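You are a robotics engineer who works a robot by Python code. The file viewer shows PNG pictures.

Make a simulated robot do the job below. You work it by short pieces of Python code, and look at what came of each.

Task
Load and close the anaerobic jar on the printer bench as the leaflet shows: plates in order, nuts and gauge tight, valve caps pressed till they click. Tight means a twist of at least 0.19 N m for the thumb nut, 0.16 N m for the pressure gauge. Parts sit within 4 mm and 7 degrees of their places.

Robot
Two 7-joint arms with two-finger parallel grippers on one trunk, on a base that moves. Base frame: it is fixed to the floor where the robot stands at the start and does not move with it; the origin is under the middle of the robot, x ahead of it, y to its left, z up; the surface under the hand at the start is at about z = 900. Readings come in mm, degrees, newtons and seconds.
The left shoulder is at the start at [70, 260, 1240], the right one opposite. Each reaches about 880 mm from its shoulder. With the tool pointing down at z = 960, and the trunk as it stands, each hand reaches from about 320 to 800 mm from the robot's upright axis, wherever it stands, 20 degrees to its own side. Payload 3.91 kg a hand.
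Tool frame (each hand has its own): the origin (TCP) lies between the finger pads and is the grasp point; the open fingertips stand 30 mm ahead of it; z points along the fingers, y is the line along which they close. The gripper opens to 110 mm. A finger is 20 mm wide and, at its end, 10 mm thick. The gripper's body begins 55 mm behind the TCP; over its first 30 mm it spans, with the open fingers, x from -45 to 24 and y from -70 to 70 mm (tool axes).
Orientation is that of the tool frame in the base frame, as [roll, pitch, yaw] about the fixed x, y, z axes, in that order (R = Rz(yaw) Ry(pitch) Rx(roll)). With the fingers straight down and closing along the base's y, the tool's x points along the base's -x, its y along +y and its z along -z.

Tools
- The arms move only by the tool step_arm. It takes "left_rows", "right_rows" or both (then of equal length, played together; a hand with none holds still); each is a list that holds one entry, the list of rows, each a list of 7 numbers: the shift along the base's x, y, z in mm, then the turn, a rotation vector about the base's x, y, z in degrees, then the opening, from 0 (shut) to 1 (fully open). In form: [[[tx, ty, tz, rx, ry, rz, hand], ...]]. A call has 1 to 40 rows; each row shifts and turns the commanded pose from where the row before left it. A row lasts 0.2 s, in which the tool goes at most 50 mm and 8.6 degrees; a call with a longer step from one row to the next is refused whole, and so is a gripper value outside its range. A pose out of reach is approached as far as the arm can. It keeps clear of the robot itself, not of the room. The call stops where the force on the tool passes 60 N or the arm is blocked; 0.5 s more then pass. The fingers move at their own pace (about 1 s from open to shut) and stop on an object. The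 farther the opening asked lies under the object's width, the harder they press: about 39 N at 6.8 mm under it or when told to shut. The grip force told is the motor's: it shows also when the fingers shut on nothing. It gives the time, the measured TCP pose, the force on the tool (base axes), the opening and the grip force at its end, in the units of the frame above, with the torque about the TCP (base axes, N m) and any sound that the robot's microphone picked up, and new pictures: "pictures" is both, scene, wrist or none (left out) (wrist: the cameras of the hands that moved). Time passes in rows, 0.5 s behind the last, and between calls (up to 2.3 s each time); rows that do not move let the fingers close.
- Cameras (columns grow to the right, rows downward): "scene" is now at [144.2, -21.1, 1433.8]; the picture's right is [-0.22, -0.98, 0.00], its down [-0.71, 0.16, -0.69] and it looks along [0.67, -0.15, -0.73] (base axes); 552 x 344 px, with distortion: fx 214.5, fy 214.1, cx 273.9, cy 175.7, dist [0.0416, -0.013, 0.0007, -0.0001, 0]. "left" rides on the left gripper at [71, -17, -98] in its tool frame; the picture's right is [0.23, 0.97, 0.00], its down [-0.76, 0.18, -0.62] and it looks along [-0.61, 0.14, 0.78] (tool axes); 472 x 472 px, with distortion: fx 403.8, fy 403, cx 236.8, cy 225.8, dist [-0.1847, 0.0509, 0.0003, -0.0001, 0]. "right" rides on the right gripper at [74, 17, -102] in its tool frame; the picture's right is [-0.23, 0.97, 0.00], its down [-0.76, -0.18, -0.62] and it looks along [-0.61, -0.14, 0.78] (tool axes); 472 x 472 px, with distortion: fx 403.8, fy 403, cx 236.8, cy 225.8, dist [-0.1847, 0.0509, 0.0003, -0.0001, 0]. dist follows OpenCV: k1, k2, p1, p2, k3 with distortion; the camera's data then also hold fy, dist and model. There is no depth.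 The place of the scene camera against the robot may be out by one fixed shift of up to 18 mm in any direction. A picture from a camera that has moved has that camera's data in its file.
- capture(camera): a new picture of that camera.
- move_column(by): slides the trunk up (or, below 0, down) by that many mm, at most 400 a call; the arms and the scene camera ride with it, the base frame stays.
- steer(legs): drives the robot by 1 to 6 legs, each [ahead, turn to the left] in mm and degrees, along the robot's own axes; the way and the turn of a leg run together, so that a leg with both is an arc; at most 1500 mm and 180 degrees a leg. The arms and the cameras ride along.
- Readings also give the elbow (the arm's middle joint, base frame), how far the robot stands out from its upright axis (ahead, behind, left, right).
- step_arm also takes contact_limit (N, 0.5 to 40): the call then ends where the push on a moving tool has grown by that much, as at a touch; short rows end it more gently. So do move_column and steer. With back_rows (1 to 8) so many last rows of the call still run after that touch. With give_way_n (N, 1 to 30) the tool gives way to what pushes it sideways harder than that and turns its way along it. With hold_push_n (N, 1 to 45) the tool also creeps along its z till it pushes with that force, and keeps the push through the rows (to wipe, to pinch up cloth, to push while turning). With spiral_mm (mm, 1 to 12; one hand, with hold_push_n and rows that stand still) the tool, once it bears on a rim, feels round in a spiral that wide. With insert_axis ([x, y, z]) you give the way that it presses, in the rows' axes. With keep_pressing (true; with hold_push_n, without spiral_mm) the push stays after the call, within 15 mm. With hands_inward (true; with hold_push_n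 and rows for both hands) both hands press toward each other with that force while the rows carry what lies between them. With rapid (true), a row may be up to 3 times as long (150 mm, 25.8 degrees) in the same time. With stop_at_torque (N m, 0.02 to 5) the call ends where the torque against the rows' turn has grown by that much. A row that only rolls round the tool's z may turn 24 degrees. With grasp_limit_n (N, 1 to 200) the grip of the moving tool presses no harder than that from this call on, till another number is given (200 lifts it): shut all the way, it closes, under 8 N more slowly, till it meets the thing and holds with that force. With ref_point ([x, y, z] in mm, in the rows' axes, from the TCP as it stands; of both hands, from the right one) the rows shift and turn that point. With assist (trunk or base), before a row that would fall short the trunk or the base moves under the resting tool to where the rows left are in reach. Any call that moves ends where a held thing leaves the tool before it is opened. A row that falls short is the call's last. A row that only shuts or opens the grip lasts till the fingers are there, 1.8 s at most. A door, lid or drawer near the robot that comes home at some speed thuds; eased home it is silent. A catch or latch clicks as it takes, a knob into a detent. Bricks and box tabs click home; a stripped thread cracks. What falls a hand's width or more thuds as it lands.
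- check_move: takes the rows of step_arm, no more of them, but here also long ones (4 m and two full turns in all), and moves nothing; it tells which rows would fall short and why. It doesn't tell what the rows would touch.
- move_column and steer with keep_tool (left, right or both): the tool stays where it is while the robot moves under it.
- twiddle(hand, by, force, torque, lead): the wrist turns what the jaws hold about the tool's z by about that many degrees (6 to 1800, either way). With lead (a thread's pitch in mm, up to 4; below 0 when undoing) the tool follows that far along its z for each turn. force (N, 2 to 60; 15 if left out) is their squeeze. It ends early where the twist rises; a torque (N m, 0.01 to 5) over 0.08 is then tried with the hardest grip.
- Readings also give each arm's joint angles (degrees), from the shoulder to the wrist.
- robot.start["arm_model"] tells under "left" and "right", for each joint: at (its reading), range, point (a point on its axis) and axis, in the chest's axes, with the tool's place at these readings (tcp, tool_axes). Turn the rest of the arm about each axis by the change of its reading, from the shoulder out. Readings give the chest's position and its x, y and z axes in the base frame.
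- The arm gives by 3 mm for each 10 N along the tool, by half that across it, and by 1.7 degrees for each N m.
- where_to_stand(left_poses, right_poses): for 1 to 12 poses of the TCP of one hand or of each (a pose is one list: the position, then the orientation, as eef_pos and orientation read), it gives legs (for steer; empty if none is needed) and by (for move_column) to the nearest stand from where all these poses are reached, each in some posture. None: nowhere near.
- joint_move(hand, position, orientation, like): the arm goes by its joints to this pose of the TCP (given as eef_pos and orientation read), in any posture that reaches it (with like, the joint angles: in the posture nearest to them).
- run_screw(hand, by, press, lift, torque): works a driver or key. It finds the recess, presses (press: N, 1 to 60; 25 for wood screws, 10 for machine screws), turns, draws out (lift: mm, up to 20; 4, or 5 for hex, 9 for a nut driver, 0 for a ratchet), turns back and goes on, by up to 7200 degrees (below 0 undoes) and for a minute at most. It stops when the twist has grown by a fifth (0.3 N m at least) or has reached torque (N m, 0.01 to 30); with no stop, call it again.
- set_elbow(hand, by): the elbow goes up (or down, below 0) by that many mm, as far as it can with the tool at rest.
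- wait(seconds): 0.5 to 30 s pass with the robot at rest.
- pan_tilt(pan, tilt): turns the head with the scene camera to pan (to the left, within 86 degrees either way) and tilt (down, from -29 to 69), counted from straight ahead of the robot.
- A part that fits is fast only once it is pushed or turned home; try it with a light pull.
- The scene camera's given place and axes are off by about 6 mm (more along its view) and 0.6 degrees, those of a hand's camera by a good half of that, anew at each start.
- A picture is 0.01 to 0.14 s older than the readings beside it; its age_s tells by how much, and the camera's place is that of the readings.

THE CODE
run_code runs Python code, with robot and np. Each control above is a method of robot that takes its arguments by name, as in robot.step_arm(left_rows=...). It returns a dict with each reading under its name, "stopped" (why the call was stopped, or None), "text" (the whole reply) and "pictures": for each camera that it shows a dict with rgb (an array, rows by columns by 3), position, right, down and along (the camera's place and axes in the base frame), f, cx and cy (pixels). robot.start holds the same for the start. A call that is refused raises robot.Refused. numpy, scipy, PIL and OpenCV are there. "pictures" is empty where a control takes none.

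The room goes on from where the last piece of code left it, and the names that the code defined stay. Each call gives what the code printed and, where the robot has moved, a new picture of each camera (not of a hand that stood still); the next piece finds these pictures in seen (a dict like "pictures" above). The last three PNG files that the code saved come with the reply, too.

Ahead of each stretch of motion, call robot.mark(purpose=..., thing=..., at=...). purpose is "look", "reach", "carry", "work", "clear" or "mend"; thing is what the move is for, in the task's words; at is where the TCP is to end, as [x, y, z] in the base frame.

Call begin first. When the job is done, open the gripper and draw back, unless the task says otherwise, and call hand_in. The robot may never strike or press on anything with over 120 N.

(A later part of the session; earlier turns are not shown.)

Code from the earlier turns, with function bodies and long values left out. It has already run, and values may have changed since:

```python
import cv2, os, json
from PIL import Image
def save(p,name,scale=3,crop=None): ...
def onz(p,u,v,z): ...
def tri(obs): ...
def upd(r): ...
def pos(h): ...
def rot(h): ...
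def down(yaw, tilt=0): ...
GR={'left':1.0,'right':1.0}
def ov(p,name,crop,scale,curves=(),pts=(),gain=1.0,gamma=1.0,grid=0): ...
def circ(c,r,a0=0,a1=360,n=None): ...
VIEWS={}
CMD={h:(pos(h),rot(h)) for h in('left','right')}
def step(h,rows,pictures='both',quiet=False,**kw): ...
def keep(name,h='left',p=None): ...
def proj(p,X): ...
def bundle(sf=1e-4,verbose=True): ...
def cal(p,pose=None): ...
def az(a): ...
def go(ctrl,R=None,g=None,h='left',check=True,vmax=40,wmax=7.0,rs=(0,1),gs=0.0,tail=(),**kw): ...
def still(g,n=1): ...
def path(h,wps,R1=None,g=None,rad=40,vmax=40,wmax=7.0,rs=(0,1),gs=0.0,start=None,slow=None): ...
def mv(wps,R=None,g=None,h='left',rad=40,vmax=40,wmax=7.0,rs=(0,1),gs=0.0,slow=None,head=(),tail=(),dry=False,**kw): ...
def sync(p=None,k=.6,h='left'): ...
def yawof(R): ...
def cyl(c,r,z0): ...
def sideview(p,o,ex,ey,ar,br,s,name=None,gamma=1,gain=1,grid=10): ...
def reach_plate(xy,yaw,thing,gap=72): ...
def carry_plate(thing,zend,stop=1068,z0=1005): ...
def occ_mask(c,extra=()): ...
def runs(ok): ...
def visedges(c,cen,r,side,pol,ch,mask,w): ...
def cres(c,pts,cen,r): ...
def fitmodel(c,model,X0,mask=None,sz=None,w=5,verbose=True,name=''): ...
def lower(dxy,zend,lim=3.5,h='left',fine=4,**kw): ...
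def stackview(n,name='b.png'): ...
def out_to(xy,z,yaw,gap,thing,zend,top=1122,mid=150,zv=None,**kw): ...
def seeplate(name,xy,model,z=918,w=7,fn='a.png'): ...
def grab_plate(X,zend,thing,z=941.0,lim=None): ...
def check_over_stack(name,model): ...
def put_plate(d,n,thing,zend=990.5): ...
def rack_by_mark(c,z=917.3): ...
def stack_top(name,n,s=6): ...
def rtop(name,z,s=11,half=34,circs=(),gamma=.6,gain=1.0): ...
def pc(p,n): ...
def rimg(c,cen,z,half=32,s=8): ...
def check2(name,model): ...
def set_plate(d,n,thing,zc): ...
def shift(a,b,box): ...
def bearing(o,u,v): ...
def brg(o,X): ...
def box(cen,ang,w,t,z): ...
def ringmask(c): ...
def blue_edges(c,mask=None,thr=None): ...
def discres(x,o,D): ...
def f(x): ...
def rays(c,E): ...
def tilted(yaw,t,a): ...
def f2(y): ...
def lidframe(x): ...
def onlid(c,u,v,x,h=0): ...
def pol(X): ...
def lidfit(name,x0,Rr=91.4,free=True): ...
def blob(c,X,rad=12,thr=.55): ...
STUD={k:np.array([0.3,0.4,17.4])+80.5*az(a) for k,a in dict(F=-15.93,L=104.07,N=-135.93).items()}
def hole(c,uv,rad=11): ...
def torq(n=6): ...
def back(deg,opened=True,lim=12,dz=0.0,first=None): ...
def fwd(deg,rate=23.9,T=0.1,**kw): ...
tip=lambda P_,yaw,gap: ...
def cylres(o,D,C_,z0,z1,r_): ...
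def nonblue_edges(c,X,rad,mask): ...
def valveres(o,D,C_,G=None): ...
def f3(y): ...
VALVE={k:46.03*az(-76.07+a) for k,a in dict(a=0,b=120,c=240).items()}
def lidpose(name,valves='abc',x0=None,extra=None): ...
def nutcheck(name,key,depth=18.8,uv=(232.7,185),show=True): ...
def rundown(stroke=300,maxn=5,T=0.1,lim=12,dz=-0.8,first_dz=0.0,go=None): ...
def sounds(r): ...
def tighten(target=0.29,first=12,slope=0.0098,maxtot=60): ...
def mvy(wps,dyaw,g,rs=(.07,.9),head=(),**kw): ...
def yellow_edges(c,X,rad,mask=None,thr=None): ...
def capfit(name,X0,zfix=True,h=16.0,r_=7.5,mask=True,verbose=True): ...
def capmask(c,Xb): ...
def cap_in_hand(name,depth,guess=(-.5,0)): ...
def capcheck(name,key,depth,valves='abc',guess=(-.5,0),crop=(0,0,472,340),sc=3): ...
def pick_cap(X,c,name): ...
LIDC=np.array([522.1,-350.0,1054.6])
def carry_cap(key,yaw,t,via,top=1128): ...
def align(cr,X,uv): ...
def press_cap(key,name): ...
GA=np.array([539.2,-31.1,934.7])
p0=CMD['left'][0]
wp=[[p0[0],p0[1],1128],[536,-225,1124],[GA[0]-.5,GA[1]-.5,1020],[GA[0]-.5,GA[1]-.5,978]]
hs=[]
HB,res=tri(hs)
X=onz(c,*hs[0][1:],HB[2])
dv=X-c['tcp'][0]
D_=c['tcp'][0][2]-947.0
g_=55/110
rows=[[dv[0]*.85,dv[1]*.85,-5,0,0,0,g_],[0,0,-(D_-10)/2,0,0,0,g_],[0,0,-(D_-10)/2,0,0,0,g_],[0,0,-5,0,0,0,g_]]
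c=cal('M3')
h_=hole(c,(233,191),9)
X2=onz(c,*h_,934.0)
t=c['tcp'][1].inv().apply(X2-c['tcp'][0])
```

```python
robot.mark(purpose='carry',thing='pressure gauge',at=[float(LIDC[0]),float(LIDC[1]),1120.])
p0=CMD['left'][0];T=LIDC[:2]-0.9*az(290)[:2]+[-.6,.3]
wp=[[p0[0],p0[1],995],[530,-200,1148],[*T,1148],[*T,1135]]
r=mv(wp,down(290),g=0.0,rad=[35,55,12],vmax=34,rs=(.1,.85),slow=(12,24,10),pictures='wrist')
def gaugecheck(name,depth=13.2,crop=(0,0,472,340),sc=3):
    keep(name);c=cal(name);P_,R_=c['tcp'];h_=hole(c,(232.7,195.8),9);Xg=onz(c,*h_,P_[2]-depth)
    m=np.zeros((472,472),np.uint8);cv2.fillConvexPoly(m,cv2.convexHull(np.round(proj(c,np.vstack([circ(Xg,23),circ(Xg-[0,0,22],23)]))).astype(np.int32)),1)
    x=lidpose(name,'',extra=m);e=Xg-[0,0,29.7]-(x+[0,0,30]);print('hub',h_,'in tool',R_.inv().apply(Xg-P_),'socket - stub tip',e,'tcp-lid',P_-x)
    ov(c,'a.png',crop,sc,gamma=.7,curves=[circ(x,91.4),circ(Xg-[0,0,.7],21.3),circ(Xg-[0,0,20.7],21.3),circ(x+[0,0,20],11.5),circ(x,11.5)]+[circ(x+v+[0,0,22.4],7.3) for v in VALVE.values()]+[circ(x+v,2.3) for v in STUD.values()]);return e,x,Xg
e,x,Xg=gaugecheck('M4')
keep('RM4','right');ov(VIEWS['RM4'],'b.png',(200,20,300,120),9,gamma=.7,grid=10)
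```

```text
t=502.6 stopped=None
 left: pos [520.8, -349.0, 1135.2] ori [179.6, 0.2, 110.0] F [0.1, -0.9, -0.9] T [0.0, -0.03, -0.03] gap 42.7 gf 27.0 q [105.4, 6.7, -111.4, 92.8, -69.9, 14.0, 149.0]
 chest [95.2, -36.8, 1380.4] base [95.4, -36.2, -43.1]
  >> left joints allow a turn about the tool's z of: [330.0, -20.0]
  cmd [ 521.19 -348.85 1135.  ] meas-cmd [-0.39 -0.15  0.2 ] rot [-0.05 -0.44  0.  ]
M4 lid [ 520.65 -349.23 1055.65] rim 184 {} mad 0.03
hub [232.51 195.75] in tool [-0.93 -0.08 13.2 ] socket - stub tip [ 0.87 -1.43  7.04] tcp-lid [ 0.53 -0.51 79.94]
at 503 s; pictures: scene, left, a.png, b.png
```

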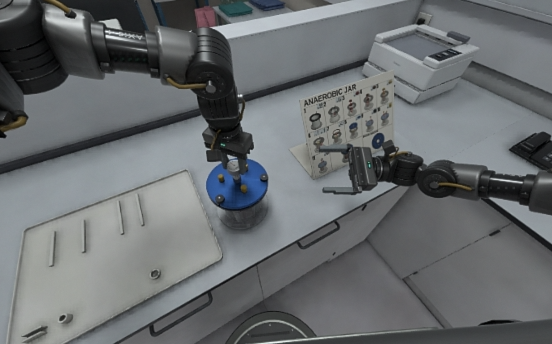

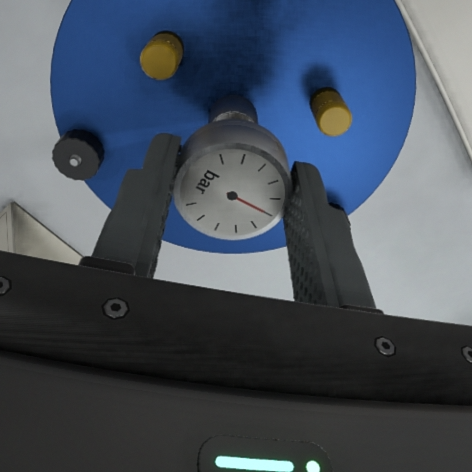

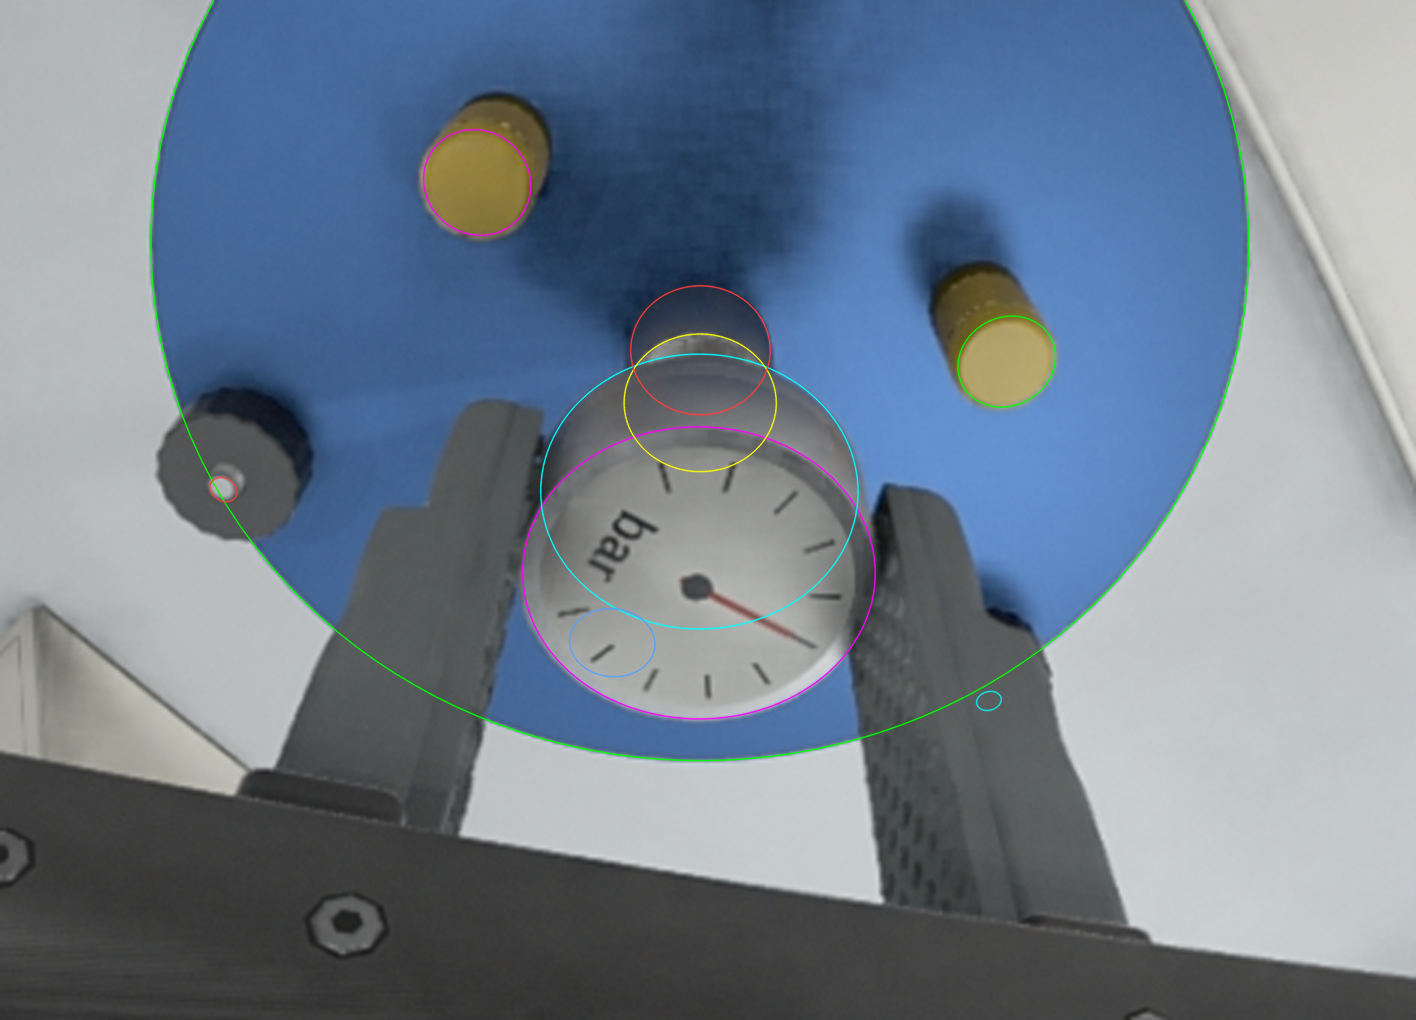

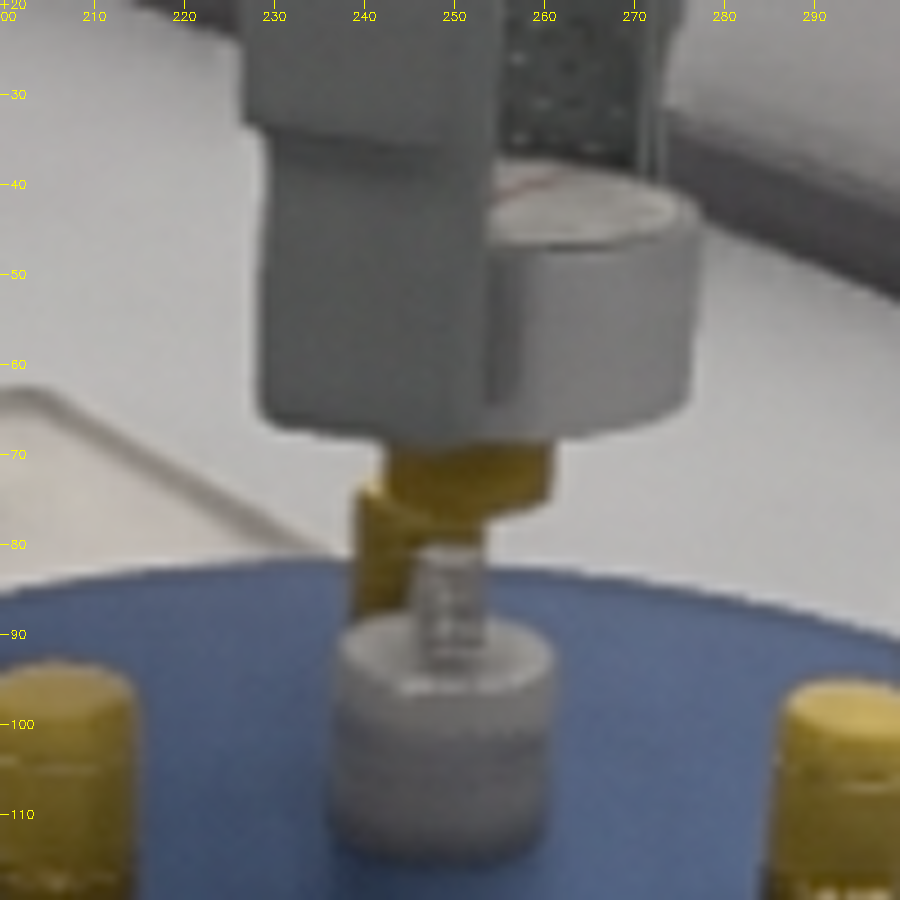

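```python
r=step('left',[[-0.65,1.1,-2.3,0,0,0,0],[0,0,-1.5,0,0,0,0]],pictures='wrist')
e,x,Xg=gaugecheck('M5',crop=(150,70,320,250),sc=4)
keep('RM5','right');ov(VIEWS['RM5'],'b.png',(220,45,285,110),14,gamma=.7,grid=10)
```

```text
t=503.4 stopped=None
 left: pos [521.0, -346.2, 1132.2] ori [179.6, 0.2, 110.0] F [0.8, 0.5, -1.2] T [0.03, 0.05, -0.01] gap 42.7 gf 25.7 q [105.0, 6.9, -111.5, 93.2, -69.8, 13.5, 149.2]
 chest [95.3, -36.8, 1380.4] base [95.4, -36.2, -43.1]
  >> left joints allow a turn about the tool's z of: [330.0, -20.0]
  cmd [ 520.54 -347.75 1131.2 ] meas-cmd [0.46 1.55 1.  ] rot [-0.05 -0.44  0.  ]
M5 lid [ 520.9  -348.5  1055.07] rim 186 {} mad 0.03
hub [232.52 195.75] in tool [-0.93 -0.07 13.2 ] socket - stub tip [-0.    0.43  3.41] tcp-lid [-0.34  1.35 76.31]
at 503 s; pictures: scene, left, a.png, b.png
```

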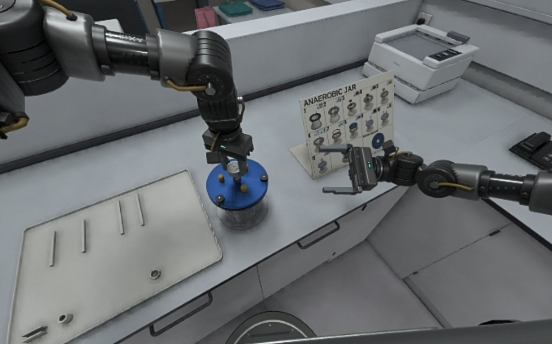

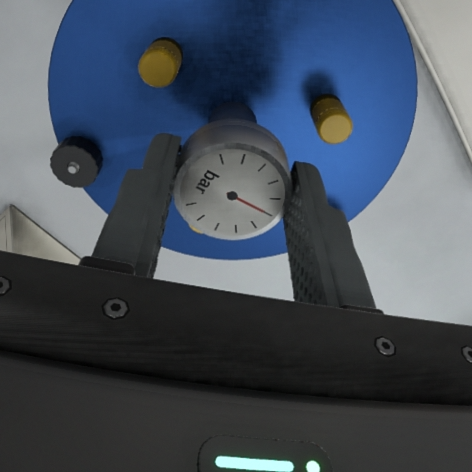

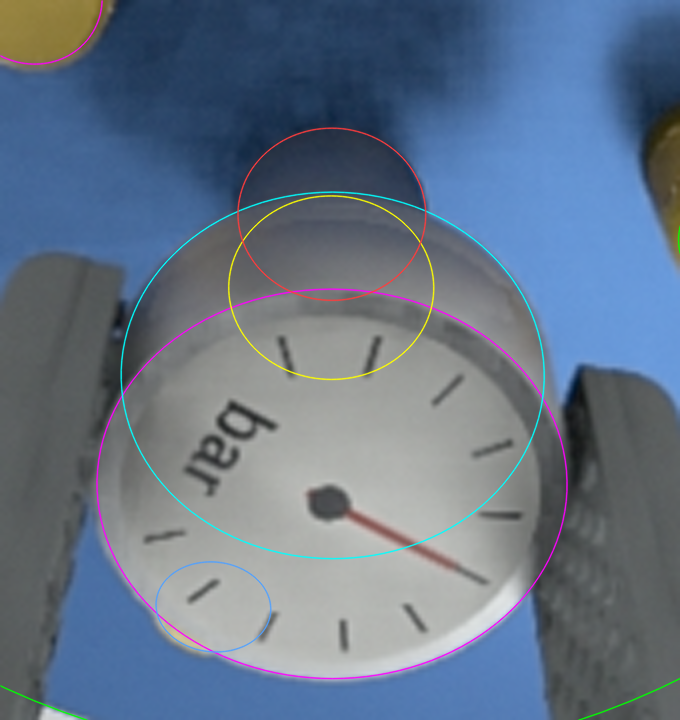

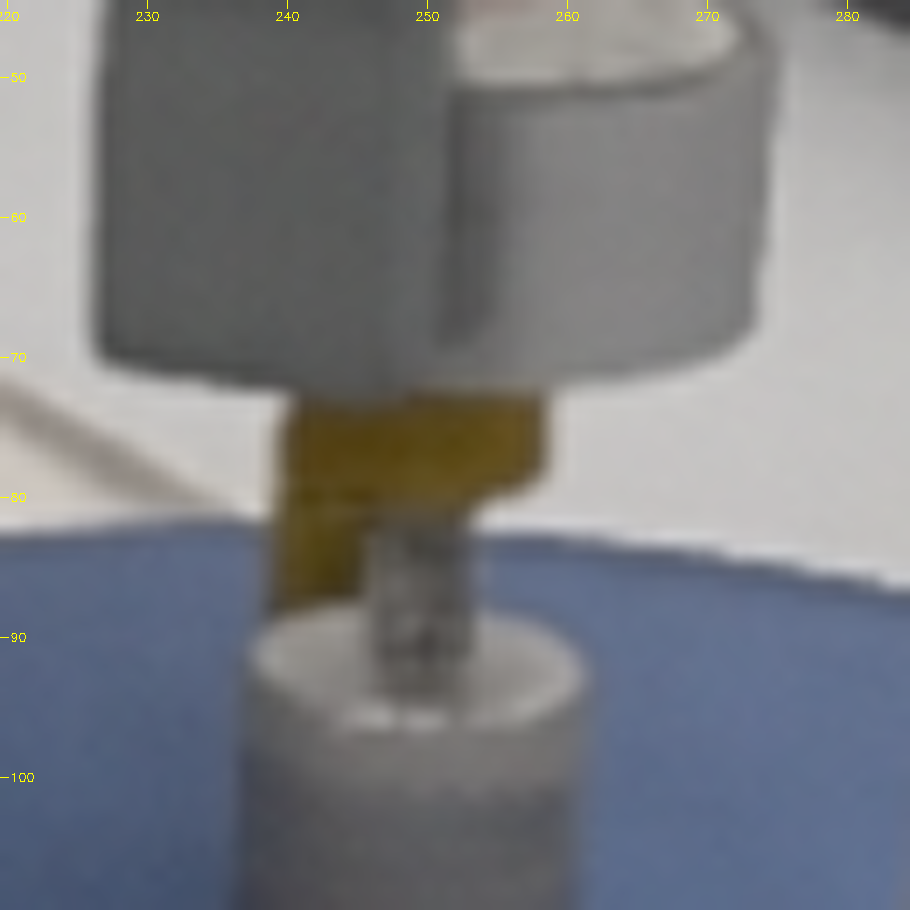

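```python
rows=[[0.1,-0.35,-1.3,0,0,0,0]]+[[0,0,-1.5,0,0,0,0]]*9
z0=pos('left')[2]
r=step('left',rows,contact_limit=3.5,pictures='wrist');print('sank',z0-pos('left')[2],sounds(r))
e,x,Xg=gaugecheck('M6',crop=(150,70,320,250),sc=4)
keep('RM6','right');ov(VIEWS['RM6'],'b.png',(220,45,285,110),14,gamma=.7,grid=10)
```

```text
t=505.7 stopped=stopped in row 9 (left hand): the force on the tool changed by as much as was asked; the commanded pose now lies on the row's line, as far along as the tool got
 left: pos [521.3, -348.6, 1123.3] ori [179.7, 0.2, 110.0] F [0.9, -0.6, 0.2] T [-0.04, 0.08, -0.04] gap 42.7 gf 26.4 q [104.0, 6.7, -111.7, 92.7, -69.5, 12.7, 148.9]
 chest [95.2, -36.6, 1380.4] base [95.4, -36.2, -43.1]
  >> left joints allow a turn about the tool's z of: [330.0, -20.0]
  >> stopped in row 9 (left hand): the force on the tool changed by as much as was asked; the commanded pose now lies on the row's line, as far along as the tool got
  cmd [ 520.64 -348.1  1116.4 ] meas-cmd [ 0.66 -0.5   6.9 ] rot [-0.09 -0.35  0.  ]
sank 8.900000000000091 ["stopped in row 9 (left hand): the force on the tool changed by as much as was asked; the commanded pose now lies on the row's line, as far along as the tool got"]
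M6 lid [ 521.98 -349.63 1054.88] rim 194 {} mad 0.03
hub [232.52 195.43] in tool [-0.79 -0.1  13.2 ] socket - stub tip [-0.01 -0.07 -5.35] tcp-lid [-0.27  0.73 67.55]
at 506 s; pictures: scene, left, a.png, b.png
```

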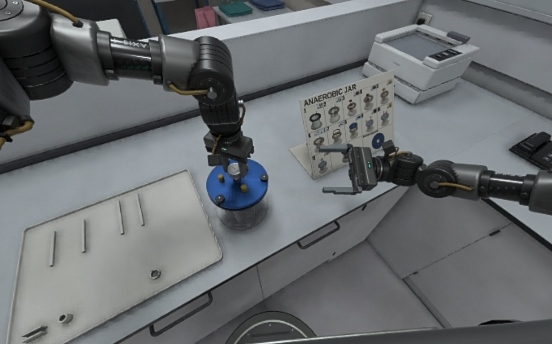

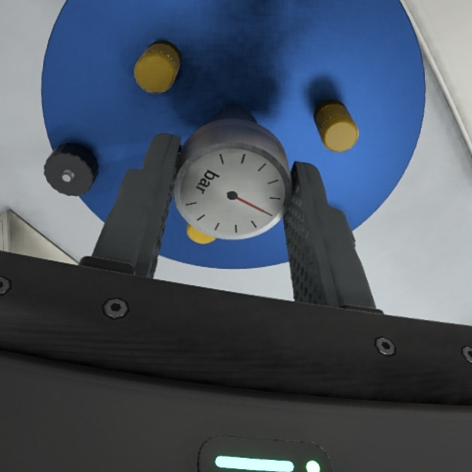

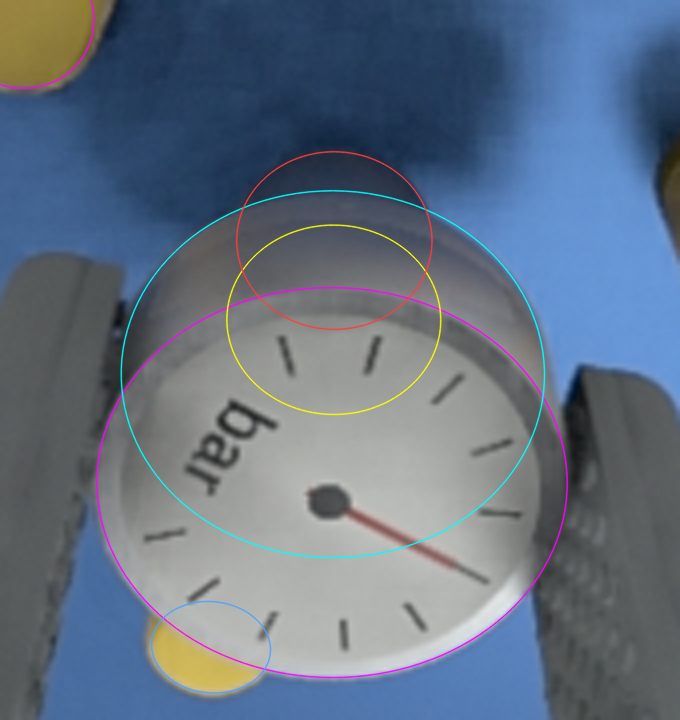

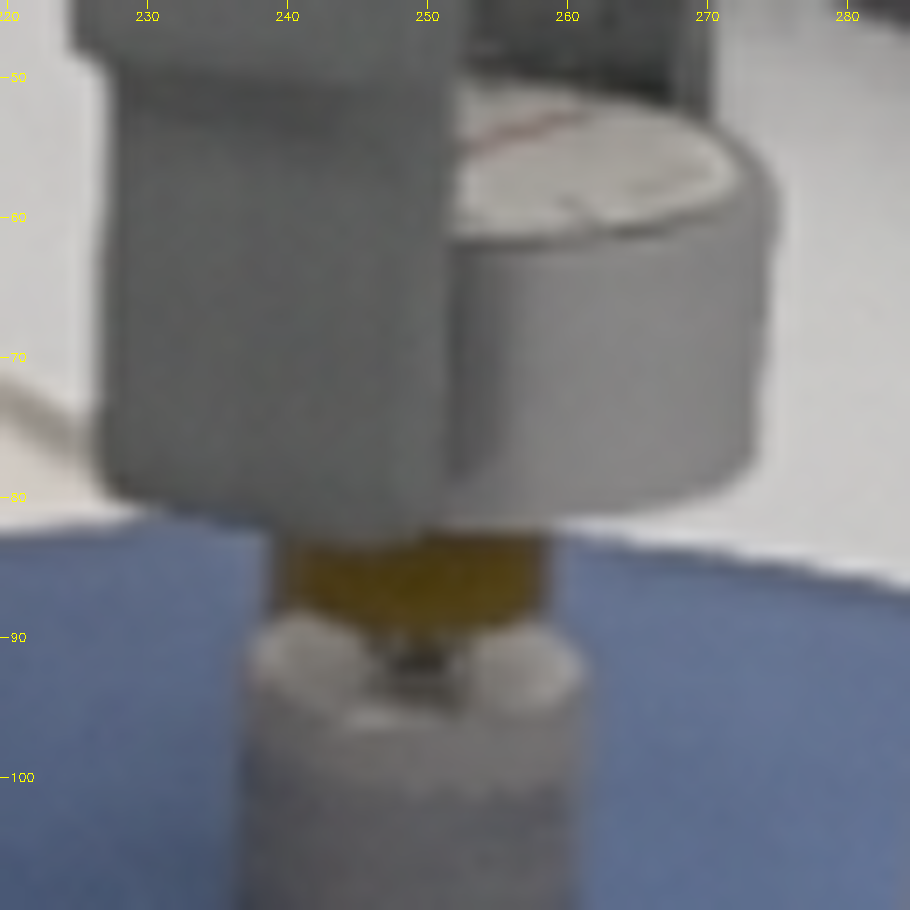

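```python
CMD['left']=(np.array([*CMD['left'][0][:2],1122.0]),CMD['left'][1])
robot.mark(purpose='work',thing='pressure gauge',at=[float(LIDC[0]),float(LIDC[1]),1118.])
rows=[[0.35,-0.6,0,0,0,-8,0]]+[[0,0,0,0,0,-22.5,0]]*13
r=step('left',rows,hold_push_n=3,stop_at_torque=0.12,pictures='wrist');print(sounds(r))
e,x,Xg=gaugecheck('M7',crop=(0,0,472,340),sc=2)
keep('RM7','right');ov(VIEWS['RM7'],'b.png',(220,45,285,110),14,gamma=.7,grid=10)
```

```text
t=509.1 stopped=None
 left: pos [521.1, -349.5, 1122.0] ori [179.8, 0.1, 169.5] F [-3.4, 1.0, -0.3] T [-0.05, 0.0, 0.0] gap 42.7 gf 26.9 q [121.8, -6.9, -146.7, 97.3, -27.4, 25.2, -135.3]
 chest [94.8, -36.5, 1379.5] base [95.4, -36.1, -43.1]
  >> left joints allow a turn about the tool's z of: [30.0, -320.0]
  cmd [ 520.99 -348.7  1122.  ] meas-cmd [ 0.11 -0.8   0.  ] rot [ 0.18 -0.13  0.  ]
[]
M7 lid [ 521.59 -349.69 1054.96] rim 194 {} mad 0.03
hub [232.85 195.49] in tool [-0.79  0.02 13.2 ] socket - stub tip [ 0.13  0.2  -6.31] tcp-lid [-0.69  0.28 66.59]
at 509 s; pictures: scene, left, a.png, b.png
```

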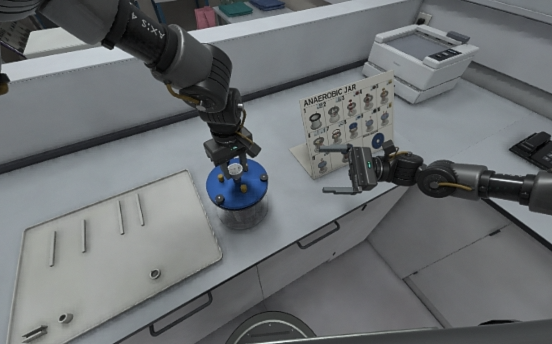

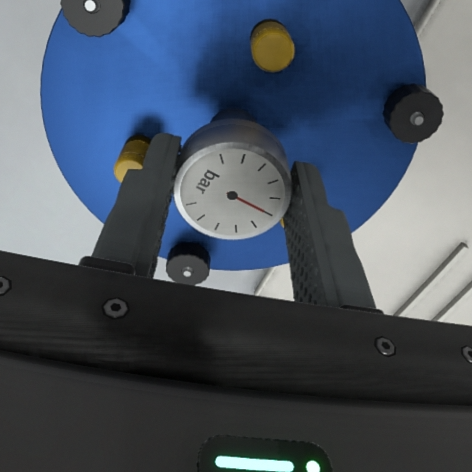

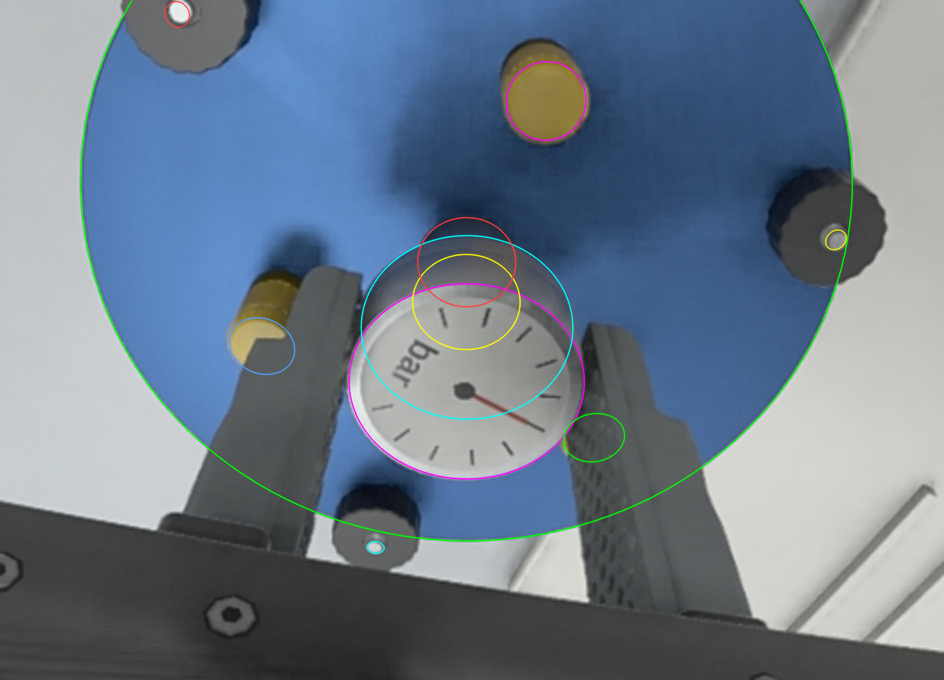

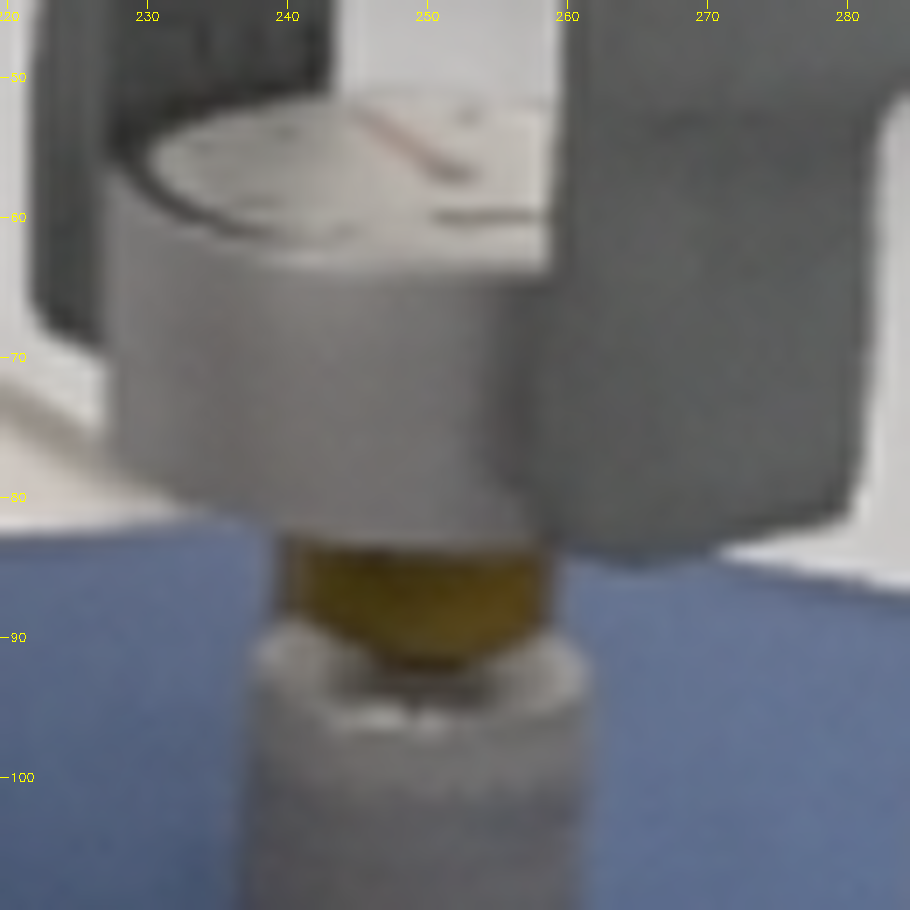

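```python
def back(deg,opened=True,lim=12,dz=0.0,first=None):
    go=52/110;n=int(np.ceil(deg/23.9))
    rows=([] if opened else [[0,0,0,0,0,0,go]])+([first] if first else [])+[[0,0,0,0,0,deg/n,go]]*n+[[0,0,dz,0,0,0,go]]*(1 if dz else 0)+[[0,0,0,0,0,0,0.0]]
    return step('left',rows,pictures=None,grasp_limit_n=lim,quiet=True)
r,tot=rundown(maxn=3,lim=9.5,dz=-1.0,first_dz=-0.6);print(sounds(r))
e,x,Xg=gaugecheck('M8',crop=(0,0,472,340),sc=2)
keep('RM8','right');ov(VIEWS['RM8'],'b.png',(220,45,285,110),14,gamma=.7,grid=10)
```

```text
t=516.8 stopped=None
 left: pos [522.6, -349.2, 1120.1] ori [179.9, 0.2, 169.6] F [-1.5, -0.2, 0.8] T [-0.02, -0.01, 0.07] gap 43.2 gf 9.9 q [112.9, 1.7, -128.6, 95.1, -50.7, 19.6, -145.0]
 chest [95.6, -38.9, 1380.5] base [95.4, -36.2, -43.1]
  >> left joints allow a turn about the tool's z of: [30.0, -320.0]
   stroke 1 turned 300 total 300
t=524.5 stopped=None
 left: pos [521.3, -349.8, 1117.6] ori [180.0, 0.1, 169.8] F [-3.0, 0.0, -0.7] T [-0.02, 0.0, 0.06] gap 42.9 gf 9.0 q [113.1, 1.6, -129.1, 95.3, -50.0, 19.7, -144.5]
 chest [95.4, -37.1, 1380.9] base [95.4, -36.2, -43.1]
  >> left joints allow a turn about the tool's z of: [30.0, -320.0]
   stroke 2 turned 300 total 601
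t=531.4 stopped=stopped in row 9 (left hand): the torque grew by the amount asked; the commanded pose is now the measured one
 left: pos [521.4, -348.4, 1117.3] ori [180.0, 0.4, -55.2] F [0.0, 0.4, 0.3] T [0.03, 0.04, -0.06] gap 42.9 gf 8.9 q [112.1, 2.2, -127.5, 94.7, -52.0, 19.6, -10.4]
 chest [95.5, -36.4, 1380.6] base [95.4, -36.2, -43.1]
  >> left joints allow a turn about the tool's z of: [170.0, -190.0]
  >> stopped in row 9 (left hand): the torque grew by the amount asked; the commanded pose is now the measured one
   stroke 3 turned 165 total 766
['stopped in row 9 (left hand): the torque grew by the amount asked; the commanded pose is now the measured one']
M8 lid [ 522.14 -349.49 1054.84] rim 194 {} mad 0.03
hub [232.22 192.62] in tool [ 0.37 -0.48 13.2 ] socket - stub tip [ -0.2    0.67 -10.33] tcp-lid [-0.74  0.64 62.57]
at 531 s; pictures: scene, left, a.png, b.png
```

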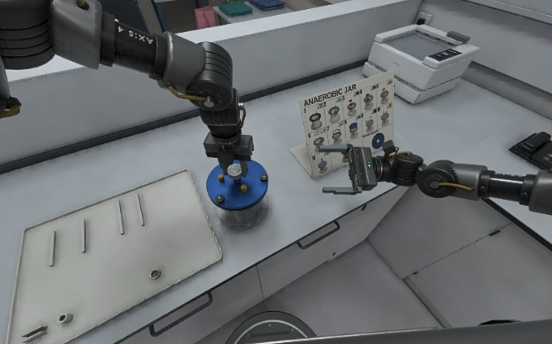

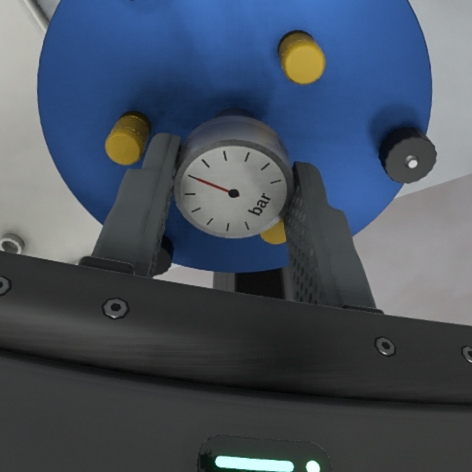

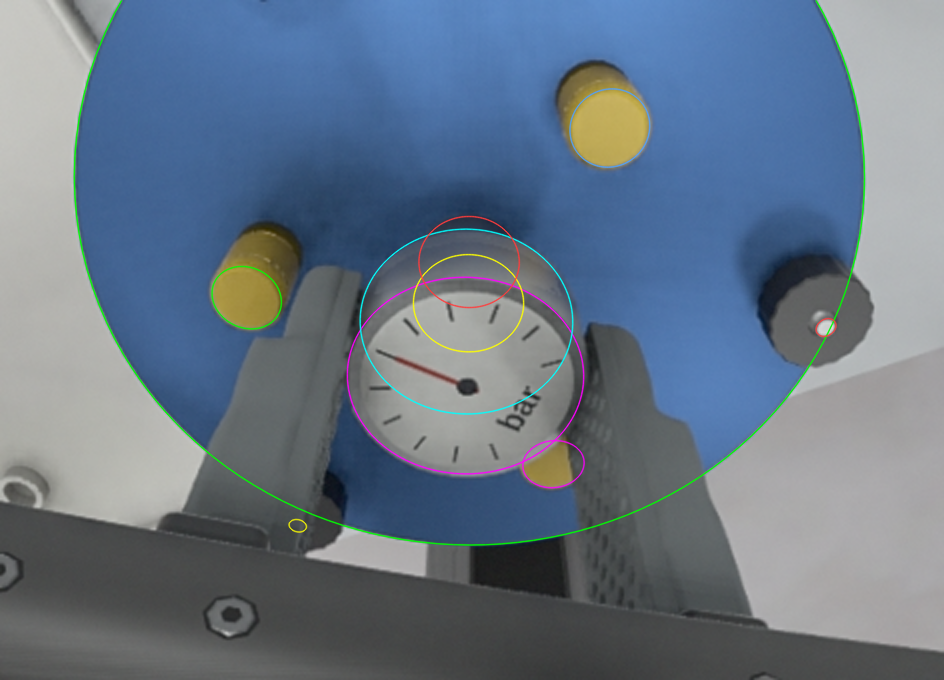

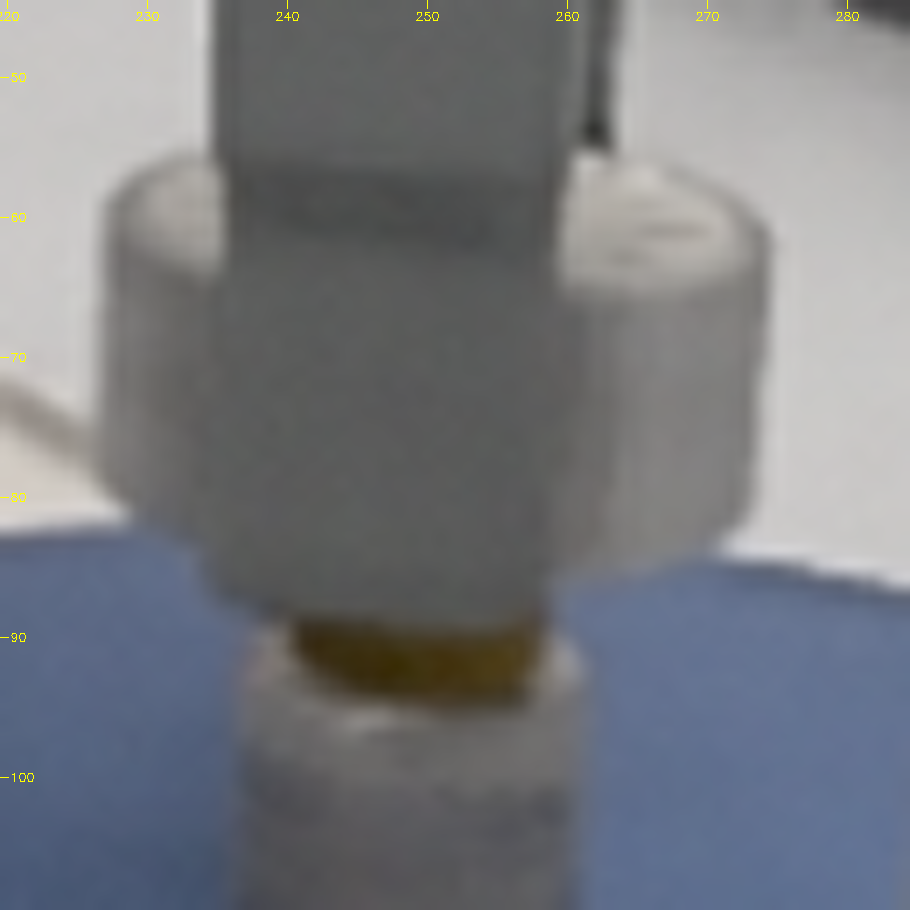

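```python
def tighten2(target,first,slope,maxtot=60,lim=28):
    tot=0;d_=first;head=[[0,0,0,0,0,0,0.0]]*2
    while tot<maxtot:
        n=int(np.ceil(d_/3))
        r=step('left',head+[[0,0,0,0,0,-d_/n,0.0]]*n,pictures=None,grasp_limit_n=lim,quiet=True);tot+=d_;head=[];Tz=r['left_wrist_torque'][2]
        print(round(tot,1),r['left_wrist_torque'],r['left_wrist_force'],r['left_orientation'],r['left_finger_gap'],r['left_gripper_force'],r['stopped'],sounds(r))
        if Tz>=target-0.015 or r['stopped']: break
        d_=float(np.clip((target-Tz)/slope*.9,2,12))
    return r
CMD['left']=(pos('left'),rot('left'))
r=tighten2(0.255,15,0.009)
e,x,Xg=gaugecheck('M9',crop=(0,0,472,340),sc=3)
keep('RM9','right');a_=ov(VIEWS['RM1'],None,(140,30,360,180),3,gamma=.7,grid=10);b_=ov(VIEWS['RM9'],None,(140,30,360,180),3,gamma=.7,grid=10);Image.fromarray(np.vstack([a_,b_])).save('b.png')
```

```text
15 [0.01, 0.02, 0.28] [-0.2, 0.8, -0.1] [179.9, 0.4, -69.8] 42.4 22.0 None []
M9 lid [ 521.54 -349.86 1054.74] rim 191 {} mad 0.03
hub [232.38 192.66] in tool [ 0.37 -0.42 13.2 ] socket - stub tip [ -0.01   0.72 -10.4 ] tcp-lid [-0.48  0.84 62.5 ]
at 533 s; pictures: scene, left, a.png, b.png
```

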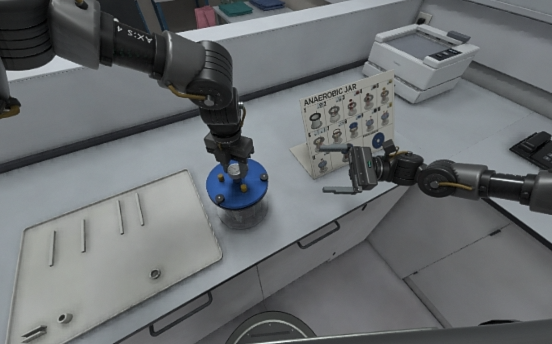

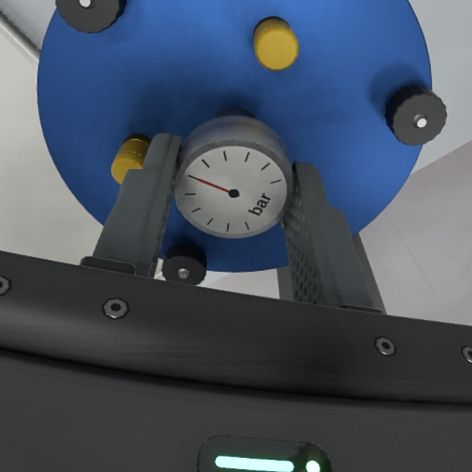

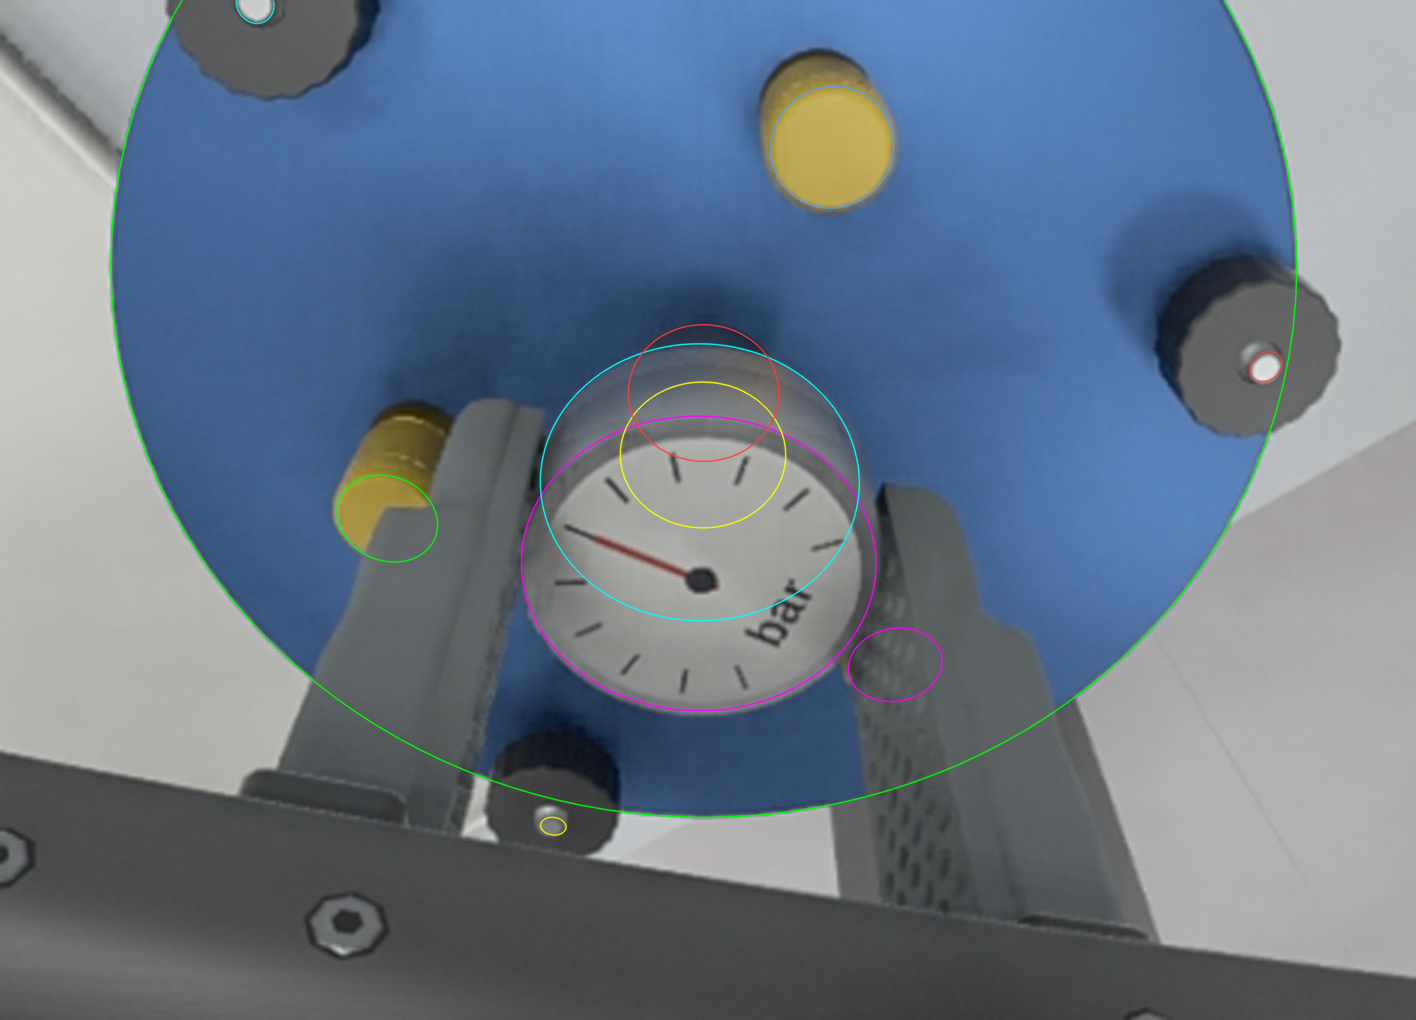

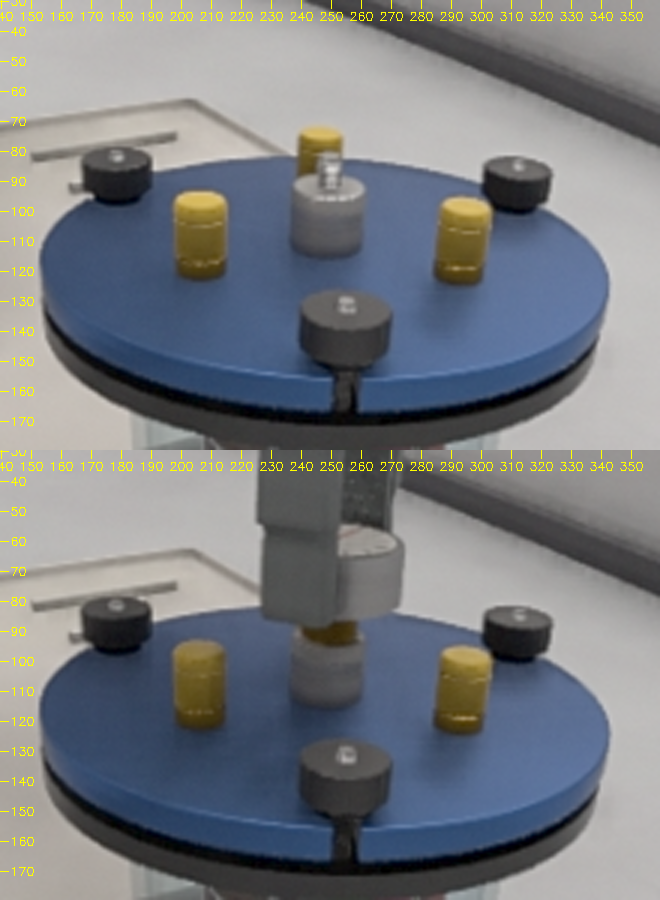

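```python
for i in range(2):
    r=upd(robot.wait(seconds=0.5));print(r['left_wrist_torque'],r['left_wrist_force'],r['left_gripper_force'],sounds(r))
```

```text
[0.02, 0.01, 0.23] [0.6, 0.9, 0.7] 22.6 []
[0.02, -0.01, 0.21] [0.2, 1.2, 0.2] 22.3 []
at 534 s; pictures: scene
```

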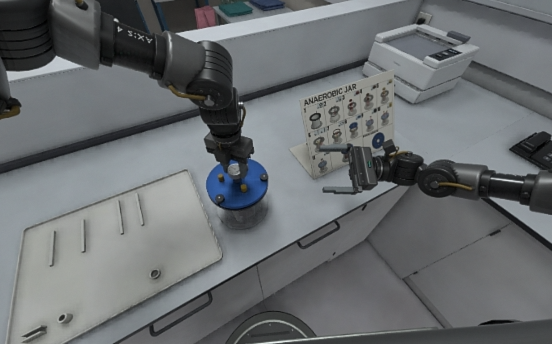

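```python
robot.mark(purpose='clear',thing='pressure gauge',at=[545.,-185.,1200.])
p0=CMD['left'][0];GR['left']=60/110
wp=[[p0[0],p0[1],1172],[545,-185,1200]]
r=mv(wp,None,g=1.0,head=[[0,0,0,0,0,0,60/110]]*2,rad=[22],gs=.18,slow=(20,10,14),grasp_limit_n=200);print(sounds(r))
keep('RZ','right');ov(VIEWS['RZ'],'a.png',(130,30,370,300),4,gamma=.7)
s=robot.capture(camera='scene')['pictures']['scene'];ov(s,'b.png',(170,130,310,250),7,gamma=.8);save(s,'c.png',2)
```

```text
t=536.9 stopped=None
 left: pos [547.6, -186.8, 1199.6] ori [179.8, 0.4, -70.1] F [0.4, 0.3, 0.3] T [0.0, 0.02, 0.0] gap 109.5 gf 0.1 q [126.5, 26.1, -124.9, 126.2, -57.6, 17.1, -22.2]
 chest [94.6, -38.8, 1379.2] base [95.4, -36.2, -43.1]
  >> left joints allow a turn about the tool's z of: [150.0, -190.0]
  cmd [ 545. -185. 1200.] meas-cmd [ 2.6 -1.8 -0.4] rot [-0.07  0.19  0.1 ]
[]
at 537 s; pictures: scene, left, a.png, b.png, c.png
```

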